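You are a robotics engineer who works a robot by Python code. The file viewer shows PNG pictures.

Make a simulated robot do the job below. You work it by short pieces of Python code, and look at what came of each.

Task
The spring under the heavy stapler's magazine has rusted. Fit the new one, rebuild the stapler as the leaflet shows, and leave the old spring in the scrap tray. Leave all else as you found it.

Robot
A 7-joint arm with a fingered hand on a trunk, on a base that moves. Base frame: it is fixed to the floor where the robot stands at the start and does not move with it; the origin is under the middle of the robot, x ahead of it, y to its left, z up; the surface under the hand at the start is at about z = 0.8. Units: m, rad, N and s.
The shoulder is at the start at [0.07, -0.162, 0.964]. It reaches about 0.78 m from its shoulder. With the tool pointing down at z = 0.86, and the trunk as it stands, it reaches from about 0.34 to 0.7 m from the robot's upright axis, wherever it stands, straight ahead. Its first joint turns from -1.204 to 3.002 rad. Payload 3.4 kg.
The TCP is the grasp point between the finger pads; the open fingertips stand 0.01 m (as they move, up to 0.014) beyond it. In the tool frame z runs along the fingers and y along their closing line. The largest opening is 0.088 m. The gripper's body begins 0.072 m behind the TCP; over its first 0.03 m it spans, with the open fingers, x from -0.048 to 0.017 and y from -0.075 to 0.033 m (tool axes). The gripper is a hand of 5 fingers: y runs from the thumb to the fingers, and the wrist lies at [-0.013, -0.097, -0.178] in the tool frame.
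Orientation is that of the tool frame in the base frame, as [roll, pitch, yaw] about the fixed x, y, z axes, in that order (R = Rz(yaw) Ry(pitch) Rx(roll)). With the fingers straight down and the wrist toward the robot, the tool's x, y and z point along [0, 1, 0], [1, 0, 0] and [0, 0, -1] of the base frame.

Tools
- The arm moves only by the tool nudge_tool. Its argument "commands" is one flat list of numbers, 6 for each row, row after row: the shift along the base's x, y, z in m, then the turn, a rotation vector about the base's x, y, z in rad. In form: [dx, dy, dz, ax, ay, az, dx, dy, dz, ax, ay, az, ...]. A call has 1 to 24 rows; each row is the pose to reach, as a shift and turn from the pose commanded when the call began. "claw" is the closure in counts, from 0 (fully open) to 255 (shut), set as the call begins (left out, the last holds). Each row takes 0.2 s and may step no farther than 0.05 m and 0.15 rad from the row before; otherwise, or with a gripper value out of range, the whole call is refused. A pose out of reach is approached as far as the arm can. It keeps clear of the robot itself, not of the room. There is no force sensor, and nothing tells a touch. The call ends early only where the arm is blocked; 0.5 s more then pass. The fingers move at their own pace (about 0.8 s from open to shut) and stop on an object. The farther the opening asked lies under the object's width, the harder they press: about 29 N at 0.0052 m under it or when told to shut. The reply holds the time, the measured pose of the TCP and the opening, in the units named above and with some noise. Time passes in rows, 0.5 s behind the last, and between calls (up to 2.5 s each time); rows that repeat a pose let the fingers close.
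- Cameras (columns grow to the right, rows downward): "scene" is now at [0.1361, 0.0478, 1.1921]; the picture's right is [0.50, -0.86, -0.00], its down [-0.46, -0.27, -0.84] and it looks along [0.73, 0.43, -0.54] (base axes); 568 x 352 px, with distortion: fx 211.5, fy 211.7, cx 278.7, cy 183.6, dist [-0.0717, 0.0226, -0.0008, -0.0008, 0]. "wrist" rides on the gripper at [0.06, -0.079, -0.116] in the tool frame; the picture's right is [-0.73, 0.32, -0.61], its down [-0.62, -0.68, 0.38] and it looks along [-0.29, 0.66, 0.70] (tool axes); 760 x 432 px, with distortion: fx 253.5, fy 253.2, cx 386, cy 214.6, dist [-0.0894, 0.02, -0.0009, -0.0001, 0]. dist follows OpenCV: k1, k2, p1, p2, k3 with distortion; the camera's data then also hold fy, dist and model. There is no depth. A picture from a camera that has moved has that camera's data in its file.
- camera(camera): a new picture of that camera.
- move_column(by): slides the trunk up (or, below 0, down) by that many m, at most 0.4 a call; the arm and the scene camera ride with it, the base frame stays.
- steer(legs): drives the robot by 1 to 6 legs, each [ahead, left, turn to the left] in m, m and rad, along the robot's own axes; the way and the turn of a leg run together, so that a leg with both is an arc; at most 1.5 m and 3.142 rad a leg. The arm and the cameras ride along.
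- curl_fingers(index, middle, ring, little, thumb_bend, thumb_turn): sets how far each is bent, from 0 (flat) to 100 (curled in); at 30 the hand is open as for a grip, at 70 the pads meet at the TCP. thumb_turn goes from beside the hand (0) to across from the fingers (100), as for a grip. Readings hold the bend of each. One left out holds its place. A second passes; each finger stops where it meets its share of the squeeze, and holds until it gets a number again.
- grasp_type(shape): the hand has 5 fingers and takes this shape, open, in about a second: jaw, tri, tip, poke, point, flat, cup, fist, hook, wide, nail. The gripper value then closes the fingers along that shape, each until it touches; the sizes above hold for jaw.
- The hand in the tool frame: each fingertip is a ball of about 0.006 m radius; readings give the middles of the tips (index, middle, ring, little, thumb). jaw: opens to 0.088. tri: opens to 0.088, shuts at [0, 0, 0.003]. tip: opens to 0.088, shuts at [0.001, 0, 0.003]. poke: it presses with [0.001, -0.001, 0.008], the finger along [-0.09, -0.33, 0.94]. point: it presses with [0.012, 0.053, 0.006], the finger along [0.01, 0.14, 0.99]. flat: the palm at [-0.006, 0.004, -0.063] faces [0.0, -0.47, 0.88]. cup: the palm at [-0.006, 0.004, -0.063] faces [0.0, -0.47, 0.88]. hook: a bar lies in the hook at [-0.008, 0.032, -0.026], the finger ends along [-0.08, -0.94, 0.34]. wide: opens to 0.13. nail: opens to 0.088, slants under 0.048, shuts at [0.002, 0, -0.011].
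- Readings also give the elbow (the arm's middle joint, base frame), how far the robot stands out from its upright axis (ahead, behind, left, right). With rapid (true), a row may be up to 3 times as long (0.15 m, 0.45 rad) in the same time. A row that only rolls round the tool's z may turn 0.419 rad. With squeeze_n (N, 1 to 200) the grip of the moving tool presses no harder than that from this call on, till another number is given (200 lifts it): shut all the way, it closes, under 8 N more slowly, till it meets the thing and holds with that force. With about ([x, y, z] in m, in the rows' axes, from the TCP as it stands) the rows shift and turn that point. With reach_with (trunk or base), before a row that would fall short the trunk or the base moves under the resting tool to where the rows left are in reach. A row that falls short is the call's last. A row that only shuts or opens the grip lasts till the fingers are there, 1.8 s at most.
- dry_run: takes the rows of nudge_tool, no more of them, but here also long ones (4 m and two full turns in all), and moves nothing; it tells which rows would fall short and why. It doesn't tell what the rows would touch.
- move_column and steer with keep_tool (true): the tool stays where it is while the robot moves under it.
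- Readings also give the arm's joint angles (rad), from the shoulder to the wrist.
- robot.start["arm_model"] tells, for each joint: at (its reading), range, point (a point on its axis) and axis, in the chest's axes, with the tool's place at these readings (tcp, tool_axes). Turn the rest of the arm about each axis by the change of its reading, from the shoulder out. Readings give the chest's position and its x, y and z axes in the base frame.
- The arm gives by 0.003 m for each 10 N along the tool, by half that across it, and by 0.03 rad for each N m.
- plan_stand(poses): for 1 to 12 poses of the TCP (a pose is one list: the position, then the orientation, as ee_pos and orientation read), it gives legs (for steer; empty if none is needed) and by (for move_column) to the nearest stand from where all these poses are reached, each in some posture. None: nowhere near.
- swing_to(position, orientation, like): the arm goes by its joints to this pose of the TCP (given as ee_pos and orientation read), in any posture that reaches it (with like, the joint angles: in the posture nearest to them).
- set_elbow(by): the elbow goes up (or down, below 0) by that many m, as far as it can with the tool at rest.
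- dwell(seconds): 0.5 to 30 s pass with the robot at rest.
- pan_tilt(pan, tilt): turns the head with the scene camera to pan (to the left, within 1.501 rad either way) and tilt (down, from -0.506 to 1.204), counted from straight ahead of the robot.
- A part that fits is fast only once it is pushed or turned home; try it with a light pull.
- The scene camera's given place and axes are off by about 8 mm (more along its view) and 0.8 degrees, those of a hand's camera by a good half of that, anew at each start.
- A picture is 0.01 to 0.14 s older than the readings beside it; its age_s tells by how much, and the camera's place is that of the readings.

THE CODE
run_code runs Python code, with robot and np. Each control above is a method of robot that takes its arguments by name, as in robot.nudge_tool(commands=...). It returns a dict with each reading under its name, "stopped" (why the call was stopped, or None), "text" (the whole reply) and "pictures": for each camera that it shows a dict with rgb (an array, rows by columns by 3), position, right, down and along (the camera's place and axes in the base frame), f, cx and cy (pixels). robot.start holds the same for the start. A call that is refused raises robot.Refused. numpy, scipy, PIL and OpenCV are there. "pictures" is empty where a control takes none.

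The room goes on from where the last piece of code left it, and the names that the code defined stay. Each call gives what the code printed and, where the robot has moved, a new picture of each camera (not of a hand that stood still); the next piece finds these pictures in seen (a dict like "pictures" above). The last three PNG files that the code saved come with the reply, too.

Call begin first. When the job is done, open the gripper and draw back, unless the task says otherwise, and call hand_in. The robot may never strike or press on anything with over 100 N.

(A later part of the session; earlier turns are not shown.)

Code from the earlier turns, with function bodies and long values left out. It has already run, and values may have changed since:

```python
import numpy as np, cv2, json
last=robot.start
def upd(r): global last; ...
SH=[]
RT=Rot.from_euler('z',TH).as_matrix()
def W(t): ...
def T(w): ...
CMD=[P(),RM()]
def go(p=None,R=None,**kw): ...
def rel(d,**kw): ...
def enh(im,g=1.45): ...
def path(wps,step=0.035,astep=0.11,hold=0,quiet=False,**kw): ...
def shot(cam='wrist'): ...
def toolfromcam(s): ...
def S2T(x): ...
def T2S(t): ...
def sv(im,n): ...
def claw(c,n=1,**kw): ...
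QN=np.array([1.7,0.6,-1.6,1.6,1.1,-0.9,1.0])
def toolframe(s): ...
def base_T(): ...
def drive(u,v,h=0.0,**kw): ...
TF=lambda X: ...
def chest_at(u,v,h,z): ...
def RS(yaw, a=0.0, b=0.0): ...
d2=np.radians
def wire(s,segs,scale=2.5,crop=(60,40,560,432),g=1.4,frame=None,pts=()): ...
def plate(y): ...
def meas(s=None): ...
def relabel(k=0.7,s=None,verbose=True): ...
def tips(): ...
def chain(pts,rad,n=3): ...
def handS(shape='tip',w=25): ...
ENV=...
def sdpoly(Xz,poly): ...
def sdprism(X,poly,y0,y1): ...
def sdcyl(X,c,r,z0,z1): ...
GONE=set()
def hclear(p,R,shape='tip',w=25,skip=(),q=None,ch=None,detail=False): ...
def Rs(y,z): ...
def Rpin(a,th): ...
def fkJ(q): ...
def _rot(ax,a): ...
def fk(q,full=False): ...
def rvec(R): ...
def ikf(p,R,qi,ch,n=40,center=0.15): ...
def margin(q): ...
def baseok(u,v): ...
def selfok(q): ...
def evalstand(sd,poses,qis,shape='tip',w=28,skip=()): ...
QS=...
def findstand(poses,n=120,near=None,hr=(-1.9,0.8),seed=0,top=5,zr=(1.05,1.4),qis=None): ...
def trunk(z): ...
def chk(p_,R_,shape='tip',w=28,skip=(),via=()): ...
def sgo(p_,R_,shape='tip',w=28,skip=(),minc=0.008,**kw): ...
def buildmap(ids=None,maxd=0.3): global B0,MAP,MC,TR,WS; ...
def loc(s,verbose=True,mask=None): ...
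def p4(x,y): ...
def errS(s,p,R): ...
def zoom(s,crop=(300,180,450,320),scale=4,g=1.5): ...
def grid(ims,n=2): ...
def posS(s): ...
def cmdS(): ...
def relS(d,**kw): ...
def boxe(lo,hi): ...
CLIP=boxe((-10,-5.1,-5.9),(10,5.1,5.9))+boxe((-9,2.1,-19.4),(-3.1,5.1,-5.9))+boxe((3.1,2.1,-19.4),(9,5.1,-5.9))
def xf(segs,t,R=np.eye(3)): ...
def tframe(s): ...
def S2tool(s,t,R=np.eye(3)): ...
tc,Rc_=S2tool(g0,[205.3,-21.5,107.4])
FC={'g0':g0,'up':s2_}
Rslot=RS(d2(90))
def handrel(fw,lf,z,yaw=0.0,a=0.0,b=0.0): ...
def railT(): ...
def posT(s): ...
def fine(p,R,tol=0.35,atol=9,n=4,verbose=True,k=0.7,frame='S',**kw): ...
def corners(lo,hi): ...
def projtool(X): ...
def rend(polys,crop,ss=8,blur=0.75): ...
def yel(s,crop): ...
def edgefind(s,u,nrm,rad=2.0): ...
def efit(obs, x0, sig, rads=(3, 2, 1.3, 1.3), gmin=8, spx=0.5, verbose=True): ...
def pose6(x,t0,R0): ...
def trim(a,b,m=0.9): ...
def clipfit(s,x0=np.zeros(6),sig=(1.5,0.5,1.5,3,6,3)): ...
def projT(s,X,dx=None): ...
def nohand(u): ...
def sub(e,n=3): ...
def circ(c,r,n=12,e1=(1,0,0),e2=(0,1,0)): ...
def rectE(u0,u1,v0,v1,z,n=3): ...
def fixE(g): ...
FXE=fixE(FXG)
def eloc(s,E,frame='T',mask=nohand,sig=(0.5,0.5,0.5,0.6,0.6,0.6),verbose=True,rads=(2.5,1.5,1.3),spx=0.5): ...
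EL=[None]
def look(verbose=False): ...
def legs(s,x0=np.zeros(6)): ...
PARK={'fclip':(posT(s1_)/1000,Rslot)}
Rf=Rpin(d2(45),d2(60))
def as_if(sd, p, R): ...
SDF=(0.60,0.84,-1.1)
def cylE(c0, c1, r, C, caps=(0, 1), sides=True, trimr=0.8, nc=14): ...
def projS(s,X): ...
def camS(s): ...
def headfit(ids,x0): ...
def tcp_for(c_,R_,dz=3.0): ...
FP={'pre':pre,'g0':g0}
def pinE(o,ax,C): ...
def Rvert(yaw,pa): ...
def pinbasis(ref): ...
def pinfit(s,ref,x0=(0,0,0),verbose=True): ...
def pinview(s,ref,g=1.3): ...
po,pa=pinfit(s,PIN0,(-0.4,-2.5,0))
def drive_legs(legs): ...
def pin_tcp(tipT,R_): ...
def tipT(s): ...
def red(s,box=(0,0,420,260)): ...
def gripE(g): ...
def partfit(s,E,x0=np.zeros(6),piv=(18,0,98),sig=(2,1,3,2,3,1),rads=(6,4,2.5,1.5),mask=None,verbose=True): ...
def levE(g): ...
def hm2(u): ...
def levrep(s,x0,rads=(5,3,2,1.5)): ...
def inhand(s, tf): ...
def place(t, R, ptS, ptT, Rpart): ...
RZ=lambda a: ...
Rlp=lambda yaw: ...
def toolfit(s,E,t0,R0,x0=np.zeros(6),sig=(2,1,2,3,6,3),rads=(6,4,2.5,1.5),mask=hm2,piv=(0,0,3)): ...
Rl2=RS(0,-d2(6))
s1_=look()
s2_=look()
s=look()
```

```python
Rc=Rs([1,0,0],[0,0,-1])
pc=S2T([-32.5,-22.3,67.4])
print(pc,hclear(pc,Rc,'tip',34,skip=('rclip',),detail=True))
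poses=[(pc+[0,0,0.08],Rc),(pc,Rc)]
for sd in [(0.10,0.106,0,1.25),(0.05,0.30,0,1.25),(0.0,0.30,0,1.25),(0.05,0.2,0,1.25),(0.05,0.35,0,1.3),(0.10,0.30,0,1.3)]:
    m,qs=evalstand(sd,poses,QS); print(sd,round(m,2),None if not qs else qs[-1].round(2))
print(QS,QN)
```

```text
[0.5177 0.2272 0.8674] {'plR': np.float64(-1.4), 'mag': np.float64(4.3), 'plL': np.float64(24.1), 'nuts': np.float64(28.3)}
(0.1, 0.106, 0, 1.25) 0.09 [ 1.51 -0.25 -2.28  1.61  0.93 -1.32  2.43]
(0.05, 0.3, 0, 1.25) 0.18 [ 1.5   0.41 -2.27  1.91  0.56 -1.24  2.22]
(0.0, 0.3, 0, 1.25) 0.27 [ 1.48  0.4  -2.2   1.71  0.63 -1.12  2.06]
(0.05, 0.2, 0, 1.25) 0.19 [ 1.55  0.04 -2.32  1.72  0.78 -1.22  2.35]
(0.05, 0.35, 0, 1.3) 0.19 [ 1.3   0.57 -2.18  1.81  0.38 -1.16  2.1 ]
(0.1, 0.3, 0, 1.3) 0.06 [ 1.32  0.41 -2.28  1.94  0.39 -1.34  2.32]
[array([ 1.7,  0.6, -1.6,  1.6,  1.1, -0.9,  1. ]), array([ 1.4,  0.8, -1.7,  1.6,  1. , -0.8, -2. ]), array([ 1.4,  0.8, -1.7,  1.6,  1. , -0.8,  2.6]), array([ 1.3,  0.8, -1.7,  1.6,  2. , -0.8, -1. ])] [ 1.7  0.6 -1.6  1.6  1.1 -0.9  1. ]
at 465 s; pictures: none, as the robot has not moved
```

```python
Rcr=Rs([1,0,0],[0,np.sin(d2(10)),-np.cos(d2(10))])
pc=tcp_for([-32.5,-22.3,64.4],Rcr)
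print(T2S(pc),hclear(pc,Rcr,'tip',34,skip=('rclip',),detail=True))
poses=[(pc+[0,0,0.08],Rcr),(pc,Rcr)]
for sd in [(0.05,0.30,0,1.25),(0.0,0.30,0,1.25),(0.0,0.30,0,1.2),(0.02,0.3,0,1.15),(0.05,0.35,0,1.2)]:
    m,qs=evalstand(sd,poses,QS); print(sd,round(m,2),None if not qs else qs[-1].round(2))
upd(robot.grasp_type(shape='tip')); claw(160,squeeze_n=15)
p,R=handrel(0.45,-0.2,1.02,0.5); print(chk(p,R)); sgo(p,R)
```

```text
[-32.5    -22.8209  67.3544] {'plR': np.float64(1.3), 'mag': np.float64(4.3), 'plL': np.float64(27.5), 'nuts': np.float64(28.3)}
(0.05, 0.3, 0, 1.25) 0.23 [ 1.41  0.56 -2.18  1.96  0.39 -1.15  2.26]
(0.0, 0.3, 0, 1.25) 0.35 [ 1.42  0.52 -2.14  1.76  0.48 -1.02  2.14]
(0.0, 0.3, 0, 1.2) 0.35 [ 1.57  0.54 -2.16  1.87  0.59 -1.05  2.12]
(0.02, 0.3, 0, 1.15) 0.31 [ 1.73  0.57 -2.2   2.04  0.68 -1.11  2.16]
(0.05, 0.35, 0, 1.2) 0.28 [ 1.54  0.77 -2.17  2.1   0.45 -1.12  2.12]
((np.float64(0.1327503342057524), 'lever'), np.float64(0.33668285065721415), array([ 1.6443,  1.2465, -1.8449,  2.1766,  1.1204, -0.8231,  0.5999]))
at T [ 0.5448 -0.0925  1.0177] err mm(T) [-1.9  1.4 -2.3] ang [ 0.001 -0.    -0.001] w 0.0326 q [1.576, 1.255, -1.77, 2.189, 1.105, -0.846, 0.6]
at 469 s; pictures: scene, wrist
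```

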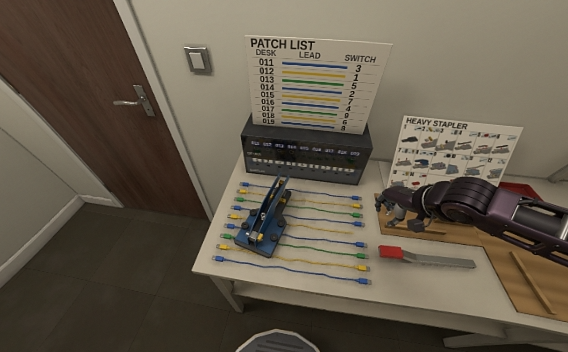

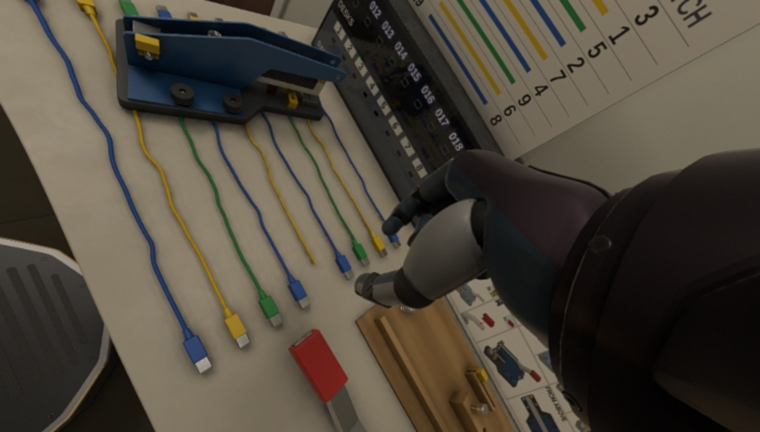

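```python
drive(0.0,0.30,0.0)
sgo(pc+[0,0,0.10],Rcr,w=34)
s1=look()
sgo(pc+[0,0,0.035],Rcr,w=34,skip=('rclip',))
s=fine(pc+[0,0,0.03],Rcr)
CS=xf(CLIP,(-32.5,-21.5,64.3))
u=projS(s,[-32.5,-21.5,60])[0].astype(int); print(u)
sv(wire(s,CS,6,(u[0]-80,u[1]-60,u[0]+80,u[1]+60)),'a')
```

```text
base [-0.001  0.304  0.003] stopped None tcp [0.4514 0.1019 1.0178]
at T [0.5162 0.2283 0.968 ] err mm(T) [-1.3  1.6  0.6] ang [ 0.001  0.001 -0.   ] w 0.0326 q [1.388, 0.681, -1.716, 1.991, 0.658, -1.312, 1.81]
at T [0.5159 0.2283 0.9021] err mm(T) [-1.6  1.6 -0.3] ang [-0.001  0.002  0.001] w 0.0326 q [1.299, 0.637, -1.827, 1.883, 0.515, -1.196, 1.895]
 fine 192 n 84 errS [-1.3   1.01  0.4 ] [0.5 3.2 3.1]
 fine 193 n 88 errS [-0.    0.31 -0.17] [0.  3.1 2.7]
[356 269]
at 475 s; pictures: scene, wrist, a.png
```

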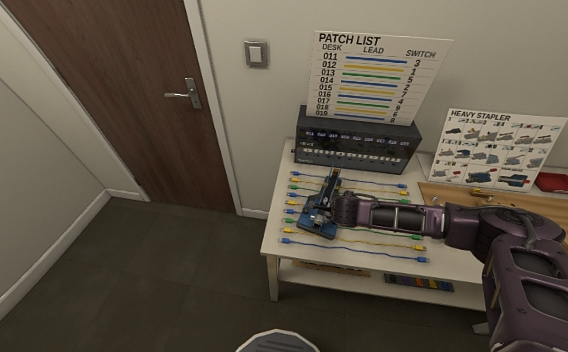

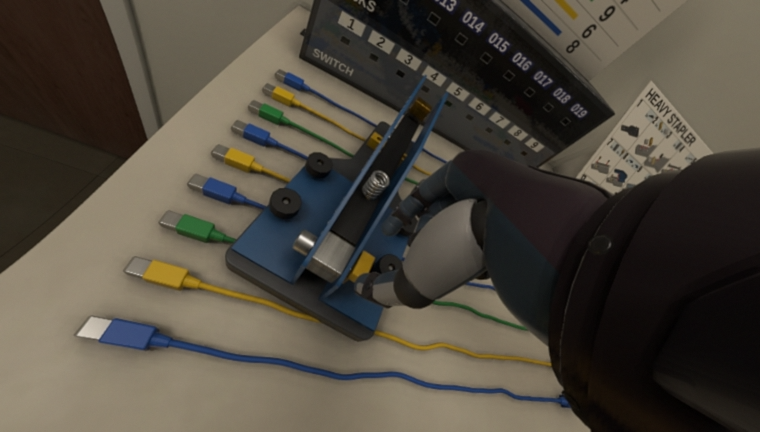

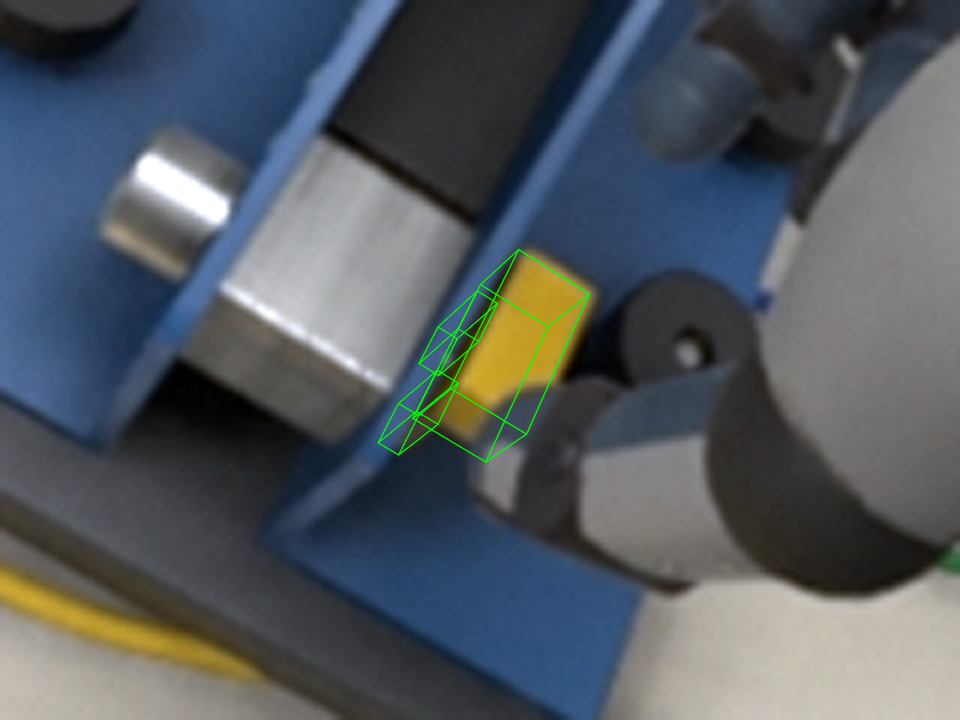

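```python
s=fine(pc+[0,0,0.012],Rcr,n=2); s=fine(pc,Rcr,n=3); RC={'pre':s}
a=wire(s,CS,5,(320,190,450,310))
claw(255,3,squeeze_n=15); tips(); s=look(); RC['g0']=s; print(posS(s).round(2))
sv(np.hstack([a,wire(s,CS,5,(320,190,450,310))]),'a')
```

```text
fine 194 n 84 errS [0.04 1.24 0.59] [-0.4  3.8  2.5]
 fine 195 n 80 errS [ 0.07  0.1  -0.04] [0.1 3.1 2.6]
 fine 196 n 83 errS [ 0.37 -0.56 -0.09] [-1.   3.9  2.2]
 fine 197 n 71 errS [-0.49  0.17 -0.52] [-0.8  3.5  1.9]
 fine 198 n 85 errS [-0.06  0.08 -0.08] [-0.6  3.8  2.6]
w 0.0157 tips [[1.3, 13.2, 2.9], [-7.3, -3.3, -48.2], [-21.0, -6.2, -53.3], [-29.4, -5.8, -58.1], [0.3, -12.3, 2.5]]
[-32.43 -22.56  66.97]
at 481 s; pictures: scene, wrist, a.png
```

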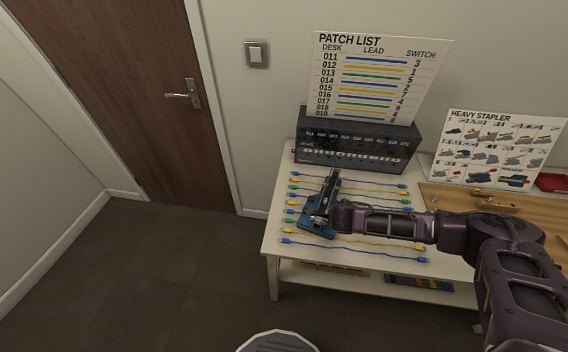

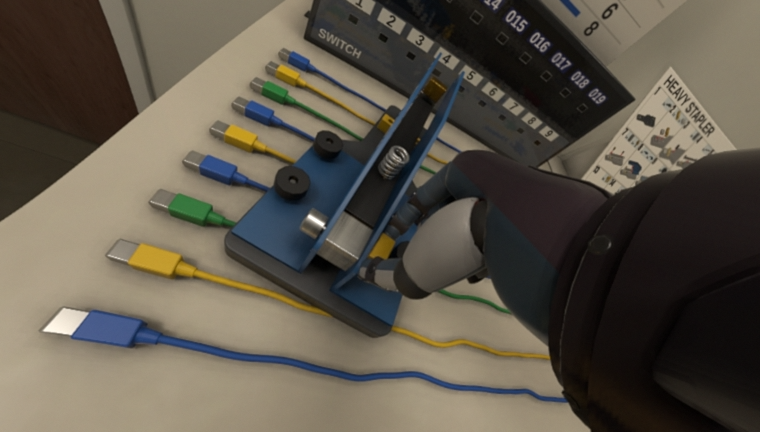

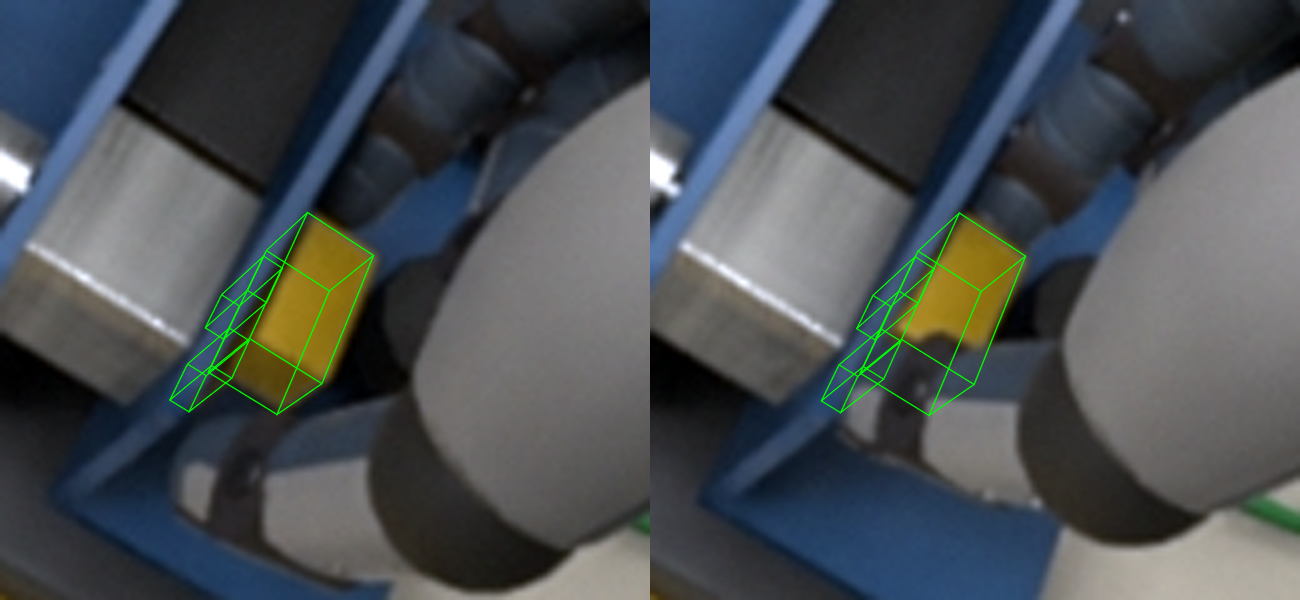

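```python
tcF,RcF=tc.copy(),Rc_.copy()
tc,Rc_=S2tool(RC['g0'],[-32.5,-21.5,64.3]); print(tc,Rc_)
ims=[]
for dz in (3,4,6,12):
    relS([0,0,dz],step=0.004,quiet=True); s=look(); print(posS(s).round(1),cmdS().round(1),last['grip_width'])
    ims.append(wire(s,xf(CLIP,tc,Rc_),4,(320,190,450,310),frame=tframe(s)))
RC['up']=s
sv(grid(ims),'a')
```

```text
[ 0.5881 -0.0646  2.8149] [[-0.0008  0.985   0.1725]
 [ 1.      0.0014 -0.0031]
 [-0.0033  0.1725 -0.985 ]]
[-31.7 -22.6  70.4] [-32.5 -22.8  70.4] 0.0143
[-31.6 -26.9  73. ] [-32.5 -22.8  74.4] 0.0166
[-32.4 -22.8  80.3] [-32.5 -22.8  80.4] 0.0147
[-32.1 -22.8  91.9] [-32.5 -22.8  92.4] 0.0148
at 484 s; pictures: scene, wrist, a.png
```

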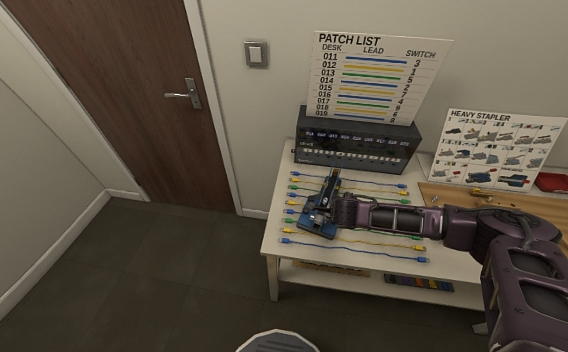

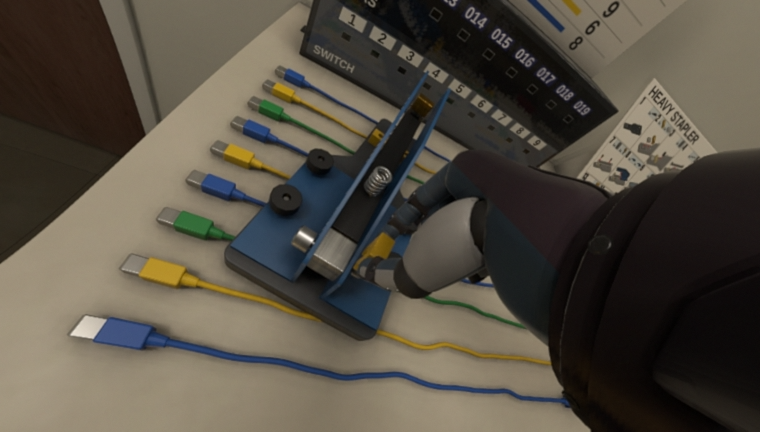

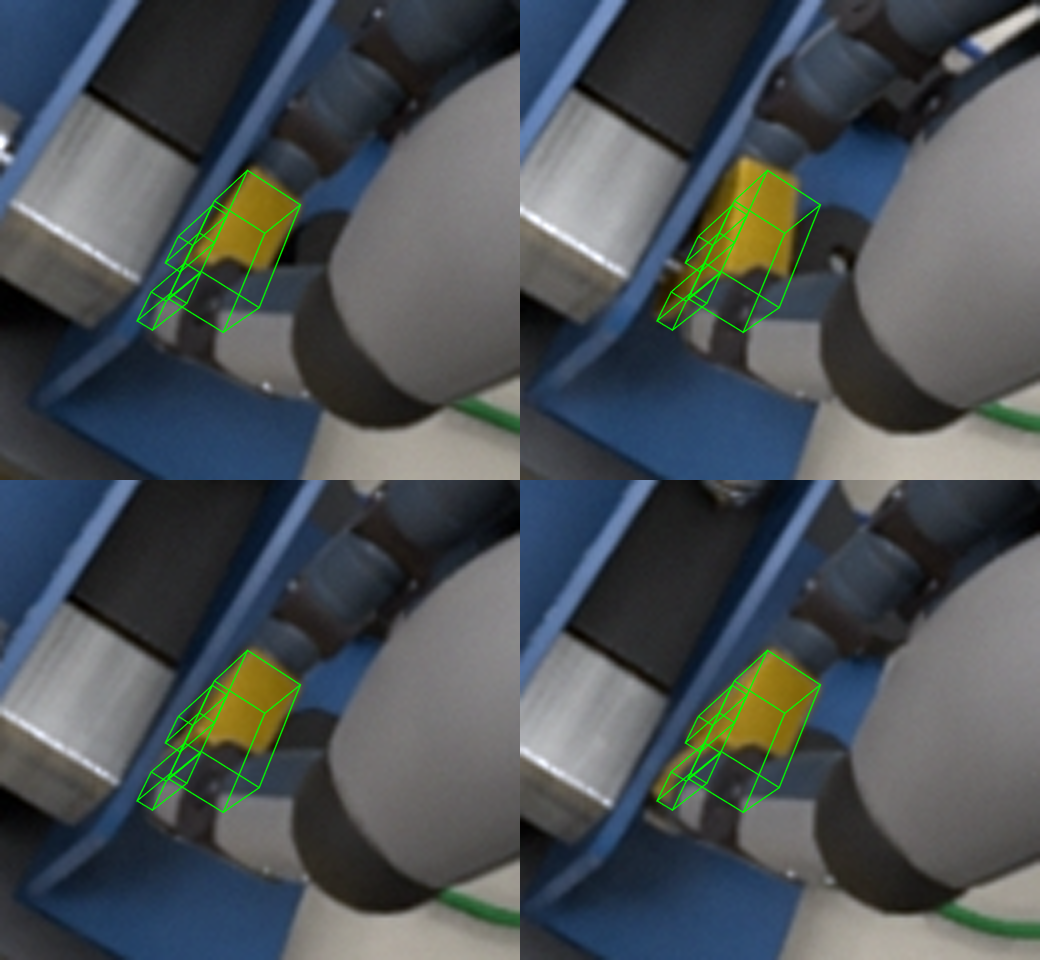

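```python
for s in SH[-6:]:
    print(s['id'],[k for k in s.keys()][:30] if s is SH[-6] else '',s.get('q'),s.get('chest'))
relS([0,0,40],step=0.01); s=look(); RC['up']=s
t,R=clipfit(s)
sv(wire(s,xf(CLIP,t,R),6,(320,190,450,310),frame=tframe(s)),'a')
```

```text
198 ['position', 'right', 'down', 'along', 'f', 'cx', 'cy', 'fy', 'dist', 'model', 'age_s', 'rgb', 'cam', 'ee_pos', 'orientation', 'robot x, y, heading', 'joint angles', 'chest position', 'chest axes', 'head pan, tilt', 'fingertips', 'time_s', 'cmd', 'id', 'raw', 'kp', 'de', 'bv', 'n'] None None
199  None None
200  None None
201  None None
202  None None
203  None None
at T [0.5164 0.2273 0.9337] err mm(T) [-1.1  0.6  1.3] ang [0.    0.004 0.001] w 0.0147 q [1.361, 0.66, -1.805, 1.939, 0.583, -1.234, 1.869]
fit [-0.12  0.16 -0.55 -0.17  1.43  0.68] sd [0.27 0.44 0.56 1.27 0.49 0.92] n 59 med 0.17
   leg end (tool) [ 1.16  0.22 21.98]
at 485 s; pictures: scene, wrist, a.png
```

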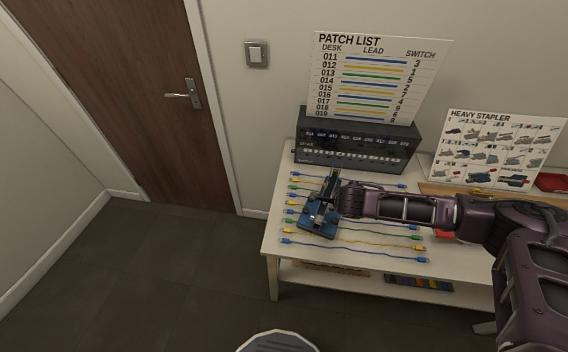

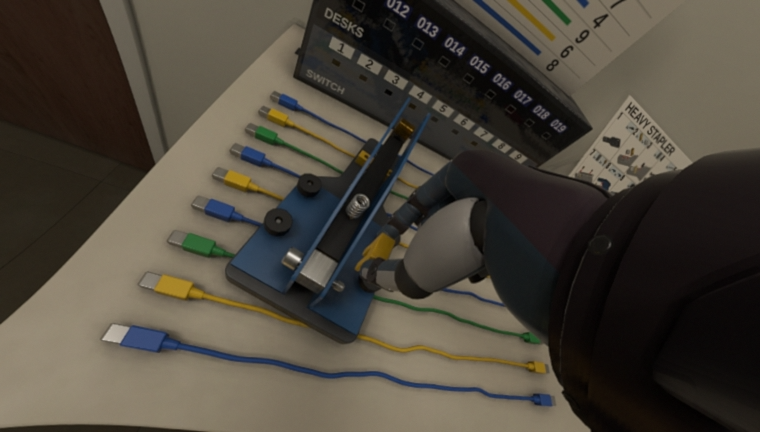

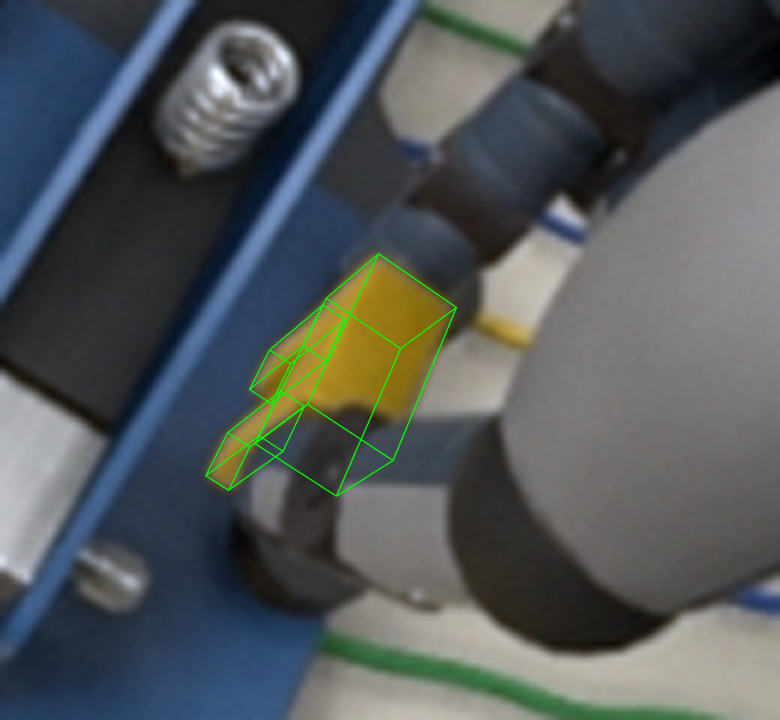

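```python
for s in SH[-7:]:
    print(s['id'],s['joint angles'],s['chest position'],T2S(T(np.array(s['ee_pos']))).round(1),s['age_s'])
GONE.add('rclip')
tcR,RcR=t.copy(),R.copy(); tc,Rc_=t.copy(),R.copy()
Rclip_slot=Rslot@RcF   # clip orientation in T when in the slot
Rs2=Rclip_slot@Rc_.T
print(Rclip_slot.round(3),Rs2.round(3))
leg1=np.array([0.7741,-0.3963,0.8373])*1000+Rslot@(tcF+RcF@[0,3.6,-19.4]); print('front clip leg end',leg1)
legt=tc+Rc_@[0,3.6,-19.4]
p2=(np.array([leg1[0],-447,leg1[2]])-Rs2@legt)/1000; print(p2,hclear(p2,Rs2,'tip',16,detail=True),hclear(p2,Rs2,'tip',32,detail=True))
for sd in [(0.135,-0.46,0.55,1.2),(0.135,-0.50,0.55,1.2),(0.135,-0.50,0.65,1.2),(0.135,-0.55,0.7,1.15),(0.135,-0.45,0.5,1.15)]:
    m,qs=evalstand(sd,[(p2+[0,0,0.06],Rs2),(p2,Rs2)],QS); print(sd,round(m,2),None if not qs else qs[-1].round(2))
```

```text
198 [1.234, 0.607, -1.855, 1.796, 0.443, -1.131, 1.923] [-0.0911, 0.2877, 1.2459] [-32.4 -22.6  66.9] 0.032
199 [1.234, 0.607, -1.855, 1.796, 0.443, -1.133, 1.925] [-0.0912, 0.2875, 1.2453] [-32.4 -23.1  66.8] 0.04
200 [1.239, 0.613, -1.854, 1.805, 0.45, -1.136, 1.918] [-0.0916, 0.2888, 1.2458] [-31.9 -22.8  70.3] 0.037
201 [1.244, 0.62, -1.852, 1.813, 0.457, -1.145, 1.915] [-0.0908, 0.2862, 1.2457] [-32.2 -27.6  72.5] 0.017
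202 [1.257, 0.621, -1.843, 1.829, 0.468, -1.154, 1.909] [-0.0914, 0.2886, 1.246] [-32.7 -23.4  79.7] 0.03
203 [1.274, 0.63, -1.831, 1.854, 0.492, -1.173, 1.897] [-0.0914, 0.2887, 1.246] [-32.4 -23.2  91.7] 0.042
204 [1.361, 0.66, -1.805, 1.939, 0.583, -1.234, 1.869] [-0.0915, 0.2887, 1.2464] [-33.8 -22.5 133.7] 0.02
[[-0.001 -1.    -0.002]
 [ 1.    -0.001  0.   ]
 [-0.    -0.002  1.   ]] [[-0.989 -0.015 -0.146]
 [-0.014  1.    -0.007]
 [ 0.146 -0.005 -0.989]]
front clip leg end [ 769.4731 -395.9511  814.7543]
[ 0.7738 -0.4471  0.8363] {'slot': np.float64(0.9), 'clip1': np.float64(15.4), 'board': np.float64(19.9), 'table': np.float64(24.9)} {'slot': np.float64(1.3), 'clip1': np.float64(7.8), 'board': np.float64(20.0), 'table': np.float64(25.0)}
(0.135, -0.46, 0.55, 1.2) 0.18 [ 1.2   0.68 -1.66  0.43  2.46 -1.22 -1.52]
(0.135, -0.5, 0.55, 1.2) 0.08 [ 1.21  0.57 -1.66  0.33  2.45 -1.22 -1.5 ]
(0.135, -0.5, 0.65, 1.2) 0.3 [ 1.19  0.8  -1.66  0.6   2.45 -1.12 -1.43]
(0.135, -0.55, 0.7, 1.15) 0.34 [ 1.35  0.88 -1.77  0.8   2.44 -1.05 -1.25]
(0.135, -0.45, 0.5, 1.15) 0.2 [ 1.35  0.74 -1.78  0.64  2.47 -1.2  -1.41]
at 485 s; pictures: none, as the robot has not moved
```

```python
p,R=handrel(0.50,-0.15,1.03,0.0); print(chk(p,R)); sgo(p,R,w=16)
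drive(0.10,-0.52,0.0)
drive(0.135,-0.52,0.68)
trunk(1.18)
print(chk(p2+[-0.03,0,0.08],Rs2,'tip',16))
```

```text
((np.float64(0.05897553868085712), 'plR'), np.float64(0.23503230464798586), array([ 1.9179,  0.843 , -2.1616,  2.1209,  0.8934, -1.0372,  1.5297]))
at T [0.4986 0.1559 1.0305] err mm(T) [-0.6  0.5  0.5] ang [ 0.007 -0.001 -0.001] w 0.0147 q [1.653, 0.915, -1.812, 2.128, 0.876, -1.211, 1.386]
base [ 0.107 -0.535  0.007] stopped None tcp [ 0.6041 -0.6695  1.0313]
base [ 0.135 -0.515  0.682] stopped None tcp [ 0.6133 -0.3171  1.0291]
chest 1.1755 tcp [ 0.6132 -0.3162  0.9643] None
((np.float64(0.052155847530019436), 'pin1'), np.float64(0.35109348098541315), array([ 1.5293,  1.109 , -1.8302,  1.2118,  2.3143, -1.0052, -1.0417]))
at 496 s; pictures: scene, wrist
```

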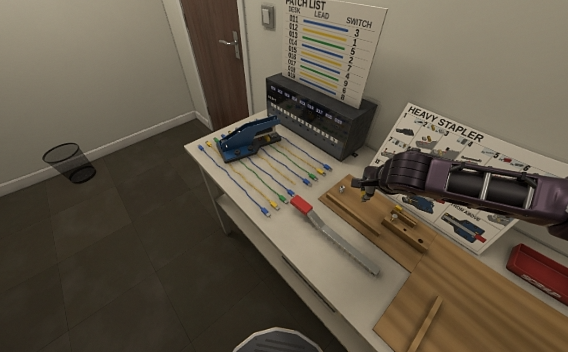

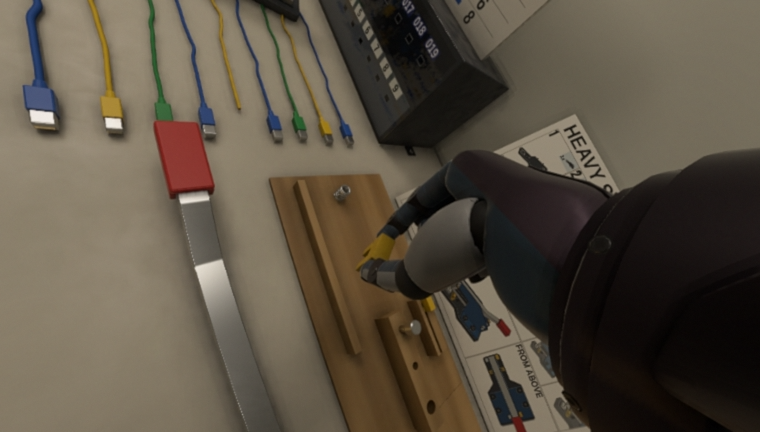

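```python
s=look(); print('spring px guess',projT(s,[[730,-215,815]]))
NSP=[s['id']]
sgo(p2+[-0.03,0,0.08],Rs2,w=16)
EL[0]=lambda s: eloc(s,FXE,verbose=False)
s=fine(p2+[0,0,0.020],Rs2,frame='T')
x,L=legs(s); print(x.round(2),L.round(1))
sv(wire(s,list(FXE),5,(250,170,450,330),frame=TF),'a')
```

```text
spring px guess [[351.8122 193.9808]]
at T [ 0.744  -0.4485  0.9171] err mm(T) [ 0.2 -1.4  0.8] ang [-0.002  0.002 -0.004] w 0.0152 q [1.414, 1.119, -1.662, 1.218, 2.22, -1.033, -1.0]
 fine 206 n 34 errT [-0.06 -2.02  1.53] [-2.  -0.3 -3.7]
 fine 207 n 31 errT [ 0.61 -0.3  -0.45] [-1.9  1.  -4.5]
 fine 208 n 32 errT [-0.26  0.13 -0.35] [-1.8 -0.  -4.1]
[-0.34 -0.01  0.33 -0.61 -1.36 -1.8 ] [ 770.  -446.7  834. ]
at 501 s; pictures: scene, wrist, a.png
```

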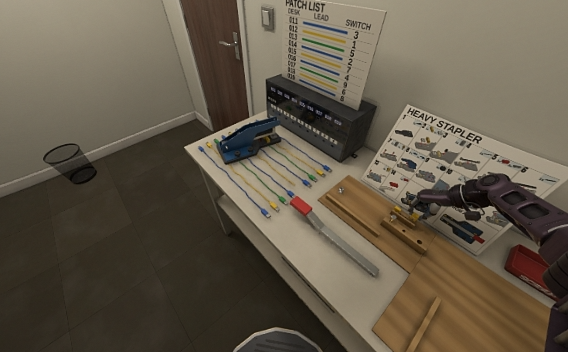

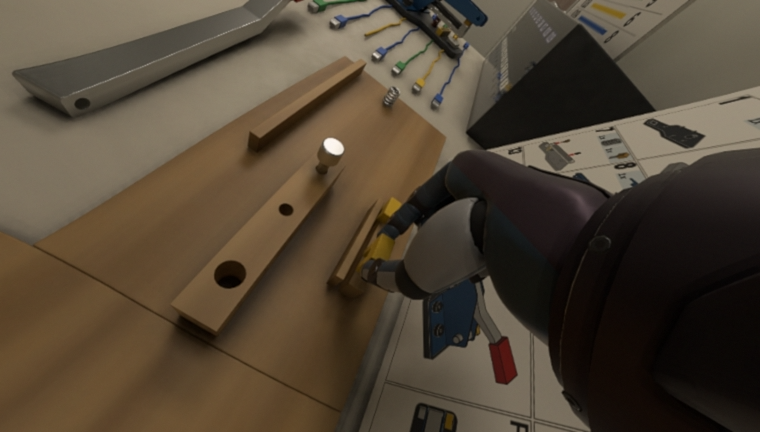

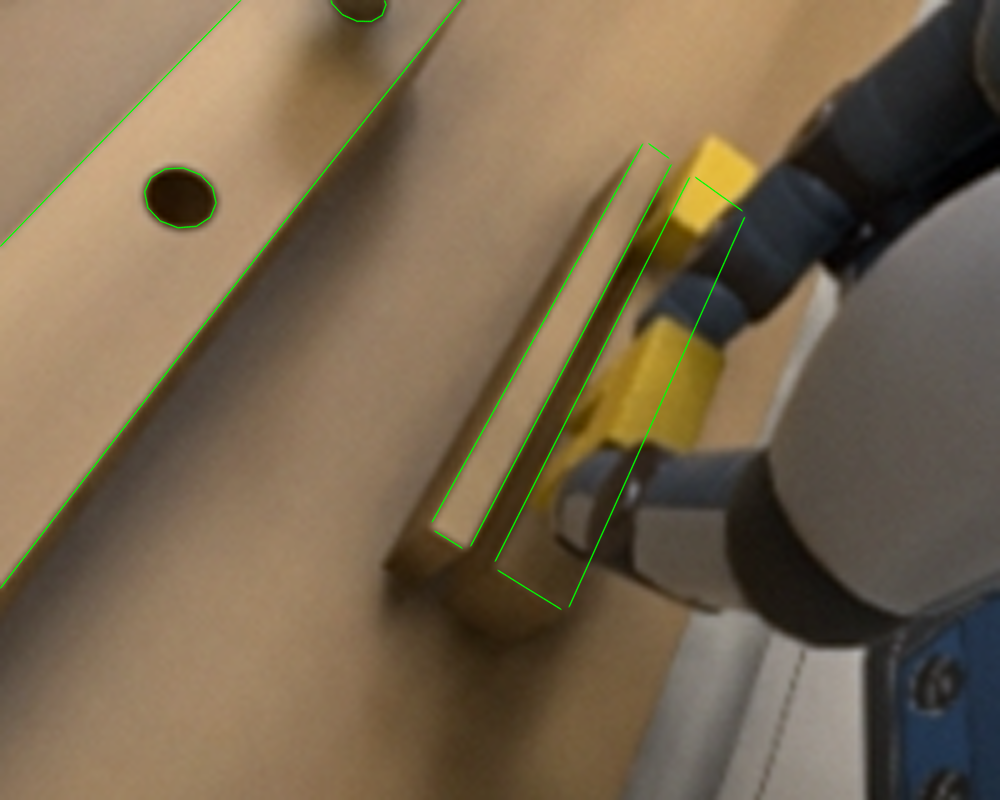

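```python
s=fine(p2+[-0.0004,0,0.013],Rs2,frame='T',n=3)
ims=[]
def rep():
    s=look(); x,L=legs(s); print('tcp',posT(s).round(1),'cmd',(T(CMD[0])*1000).round(1),'x',x.round(1),'legs',L.round(1)); t,R=pose6(x,tc,Rc_)
    ims.append(wire(s,xf(CLIP,tc,Rc_),5,(320,200,430,310),frame=tframe(s))); return s
rep()
for k in range(2):
    rel([0,0,-0.002],quiet=True,hold=1); rep()
sv(grid(ims,3),'a')
```

```text
fine 209 n 25 errT [-0.56  0.52  0.7 ] [-1.8 -0.2 -4. ]
 fine 210 n 27 errT [-0.56  0.1  -0.03] [-2.3  0.6 -3.9]
 fine 211 n 24 errT [-0.04  0.72  0.11] [-2.9 -0.7 -4.1]
tcp [ 773.4 -446.4  849.5] cmd [ 773.4 -447.1  849.3] x [-0.3 -0.   0.2  0.5 -1.4 -1.2] legs [ 769.8 -446.5  827.5]
tcp [ 774.2 -446.2  848.7] cmd [ 773.4 -447.1  847.3] x [-0.4  0.  -0.2  0.5  0.5 -1.3] legs [ 770.1 -446.3  827.2]
tcp [ 774.4 -446.2  848.2] cmd [ 773.4 -447.1  845.3] x [-0.4  0.1 -0.5 -0.4  1.1 -1.5] legs [ 770.1 -445.9  827.2]
at 503 s; pictures: scene, wrist, a.png
```

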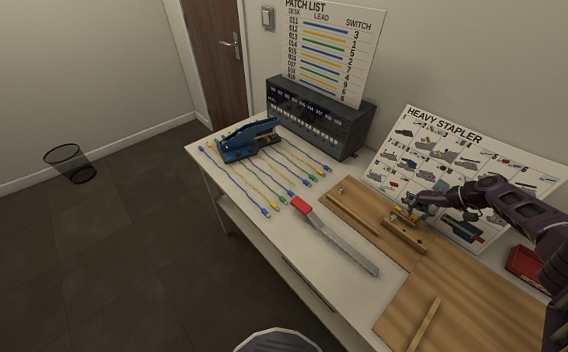

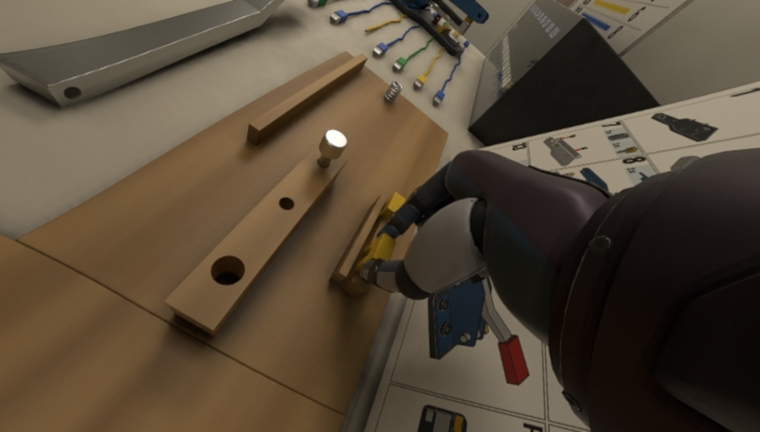

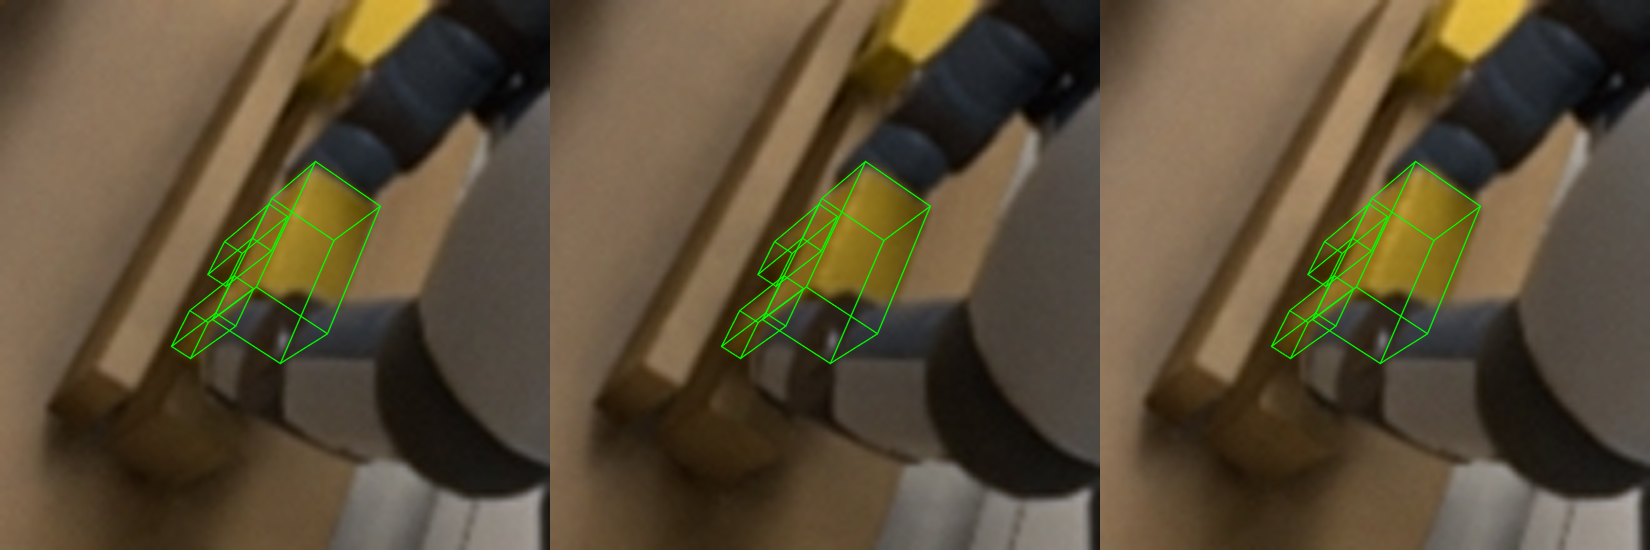

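```python
rel([0,0,0.005],quiet=True,hold=1); rel([-0.0012,0,0],quiet=True,hold=1)
ims=[]; rep()
for k in range(2):
    rel([0,0,-0.0025],quiet=True,hold=1); rep()
sv(grid(ims,3),'a')
```

```text
tcp [ 772.  -445.9  849.9] cmd [ 772.2 -447.1  850.3] x [ 0.  -0.1  0.3 -0.1  0.7 -0.1] legs [ 767.4 -446.   828. ]
tcp [ 772.1 -446.3  848.1] cmd [ 772.2 -447.1  847.8] x [-0.1 -0.1  0.4 -0.7 -0.2 -0.2] legs [ 767.9 -446.1  826.1]
tcp [ 771.9 -446.4  845.1] cmd [ 772.2 -447.1  845.3] x [-0.2 -0.1  0.3 -0.5 -1.8 -1.1] legs [ 768.3 -446.3  823. ]
at 506 s; pictures: scene, wrist, a.png
```

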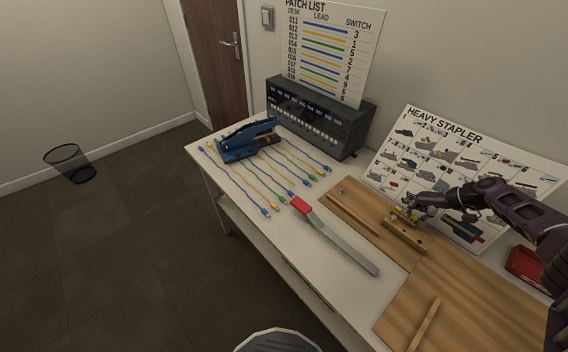

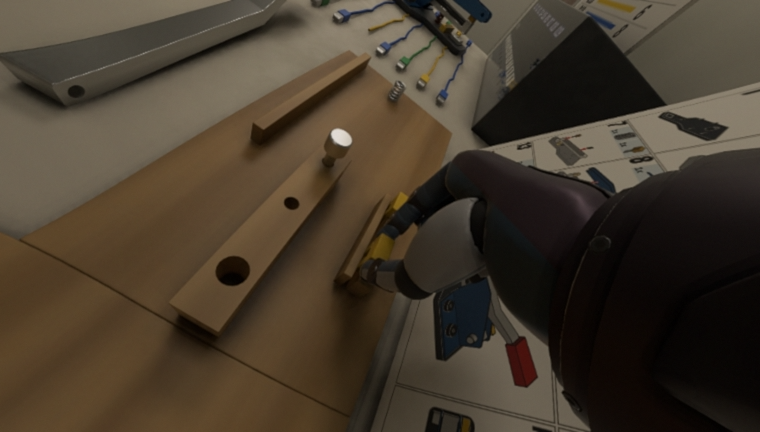

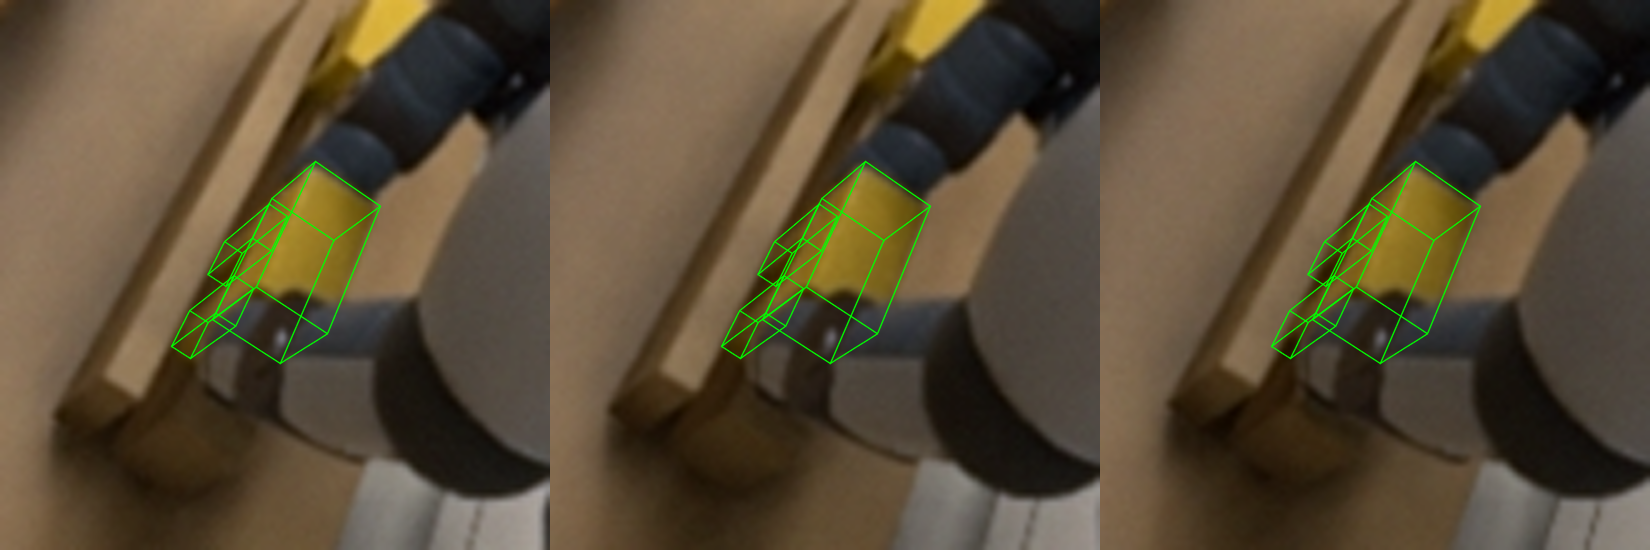

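```python
ims=[]
rel([0,0,-0.005],quiet=True,hold=1,step=0.003); rep()
rel([0,0,-0.003],quiet=True,hold=1,step=0.003); s=rep()
PARK['rclip']=dict(p=T(toolfromcam(s)[0]),R=Rs2.copy(),tc=tc.copy(),Rc=Rc_.copy(),shot=s['id'])
claw(160,3); s=look(); RC['slot_open']=s; ims.append(wire(s,xf(CLIP,tc,Rc_),5,(320,200,430,310),frame=tframe(s)))
rel([-0.004,0,0.03],step=0.01); s=look(); ims.append(zoom(s,(320,200,430,310),5))
sv(grid(ims,2),'a'); print(PARK.keys())
```

```text
tcp [ 772.3 -446.1  840. ] cmd [ 772.2 -447.1  840.3] x [-0.1 -0.1  0.3 -0.3 -0.9 -0.4] legs [ 768.3 -446.1  818.1]
tcp [ 772.2 -446.5  837.3] cmd [ 772.2 -447.1  837.3] x [ 0.2 -0.1  0.3 -0.7  1.1  1.2] legs [ 767.3 -446.4  815.5]
at T [ 0.7685 -0.4469  0.8674] err mm(T) [0.3 0.1 0.1] ang [-0.003 -0.002 -0.002] w 0.0331 q [1.299, 0.981, -1.646, 0.939, 2.316, -1.045, -1.194]
dict_keys(['fclip', 'fpin', 'rclip'])
at 510 s; pictures: scene, wrist, a.png
```

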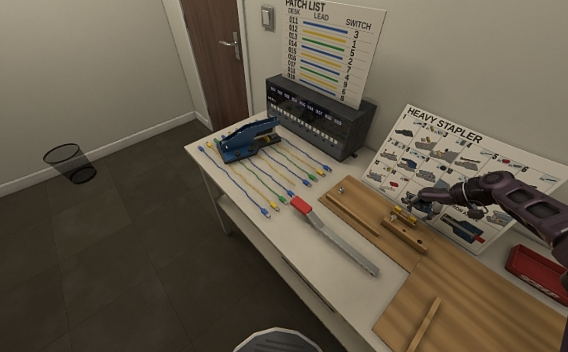

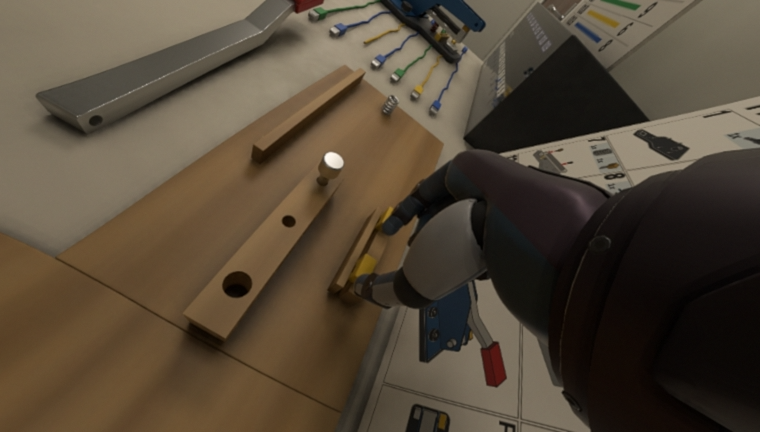

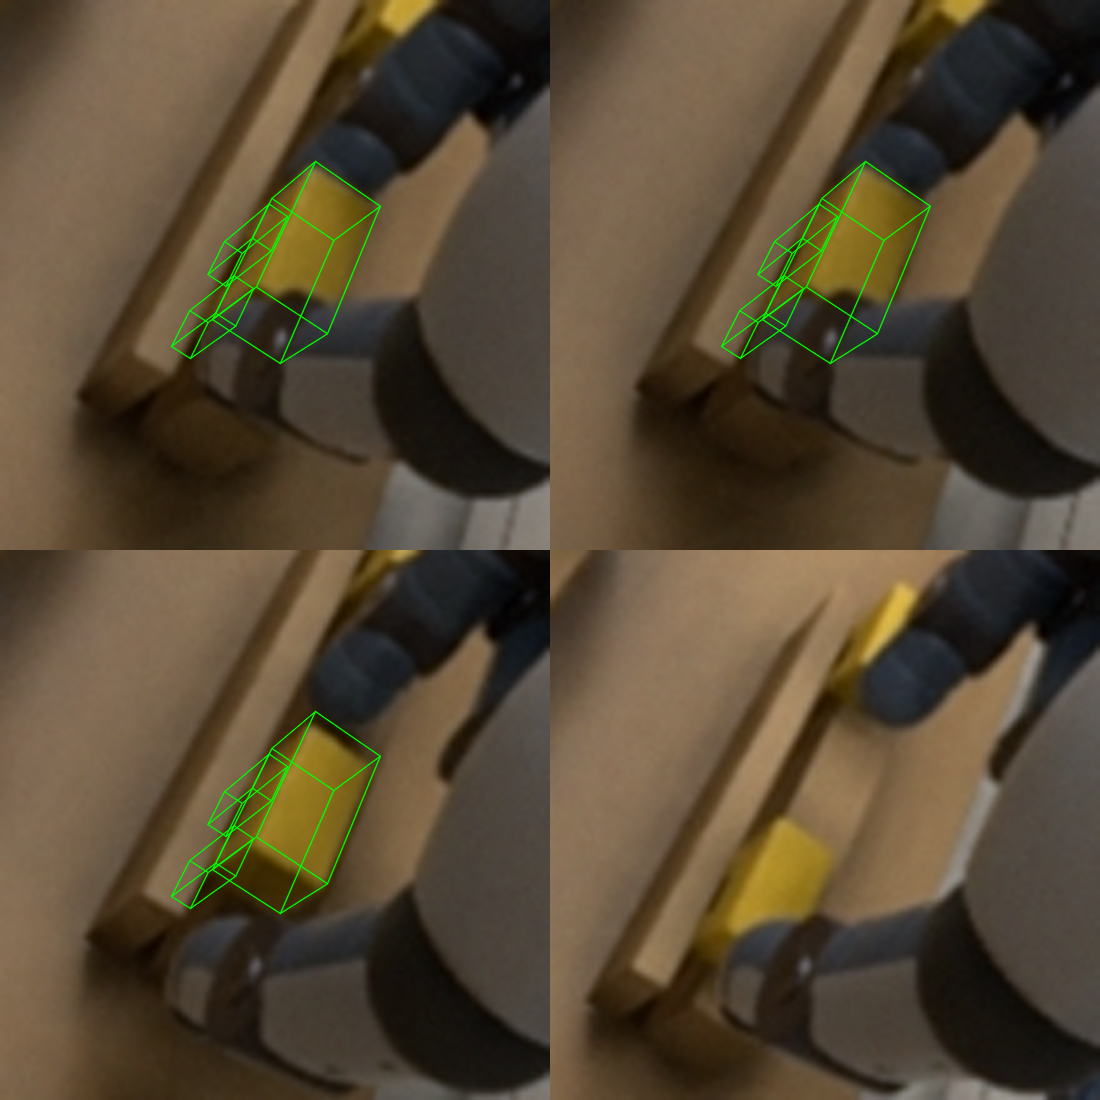

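```python
ENV['clip2']=([0.766,-0.458,0.82],[0.78,-0.436,0.839])
rel([-0.05,0,0.09]); EL[0]=None
s=look(); NSP.append(s['id'])
print(PARK['fpin'], FP.keys(), po, pa, SDF)
for a,th in [(45,60),(45,45),(45,30),(45,15),(35,45),(35,30)]:
    R=Rpin(d2(a),d2(th)); p=tcp_for([-32.7,22,51.8],R)
    print(a,th,hclear(p,R,'tip',29,skip=('rpin',),detail=True))
print(Rf.round(2))
```

```text
at T [ 0.7168 -0.4467  0.9565] err mm(T) [-1.5  0.3 -0.8] ang [-0.001 -0.004 -0.007] w 0.0335 q [1.524, 1.21, -1.686, 1.435, 2.142, -1.028, -0.826]
(array([ 0.7099, -0.4005,  0.8635]), array([[-0.538 ,  0.6427,  0.5454],
       [ 0.4799,  0.7655, -0.4286],
       [-0.6929,  0.0312, -0.7203]])) dict_keys(['pre', 'g0', 'mid', 'out', 'parked']) [ 4.637  -0.9249  8.5827] [ 0.6929 -0.0312  0.7203] (0.6, 0.84, -1.1)
45 60 {'plL': np.float64(0.9), 'base': np.float64(5.0), 'mag': np.float64(5.2), 'plugs': np.float64(14.0)}
45 45 {'plL': np.float64(0.9), 'mag': np.float64(3.8), 'base': np.float64(8.3), 'plugs': np.float64(17.3)}
45 30 {'plL': np.float64(0.9), 'mag': np.float64(3.5), 'base': np.float64(12.5), 'plugs': np.float64(21.6)}
45 15 {'plL': np.float64(0.9), 'mag': np.float64(3.5), 'base': np.float64(17.5), 'nuts': np.float64(23.3)}
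35 45 {'plL': np.float64(0.9), 'mag': np.float64(3.8), 'base': np.float64(8.3), 'plugs': np.float64(17.3)}
35 30 {'plL': np.float64(0.9), 'mag': np.float64(3.5), 'base': np.float64(12.5), 'plugs': np.float64(21.5)}
[[-0.77 -0.48  0.41]
 [-0.53  0.13 -0.84]
 [ 0.35 -0.87 -0.35]]
at 511 s; pictures: scene, wrist
```

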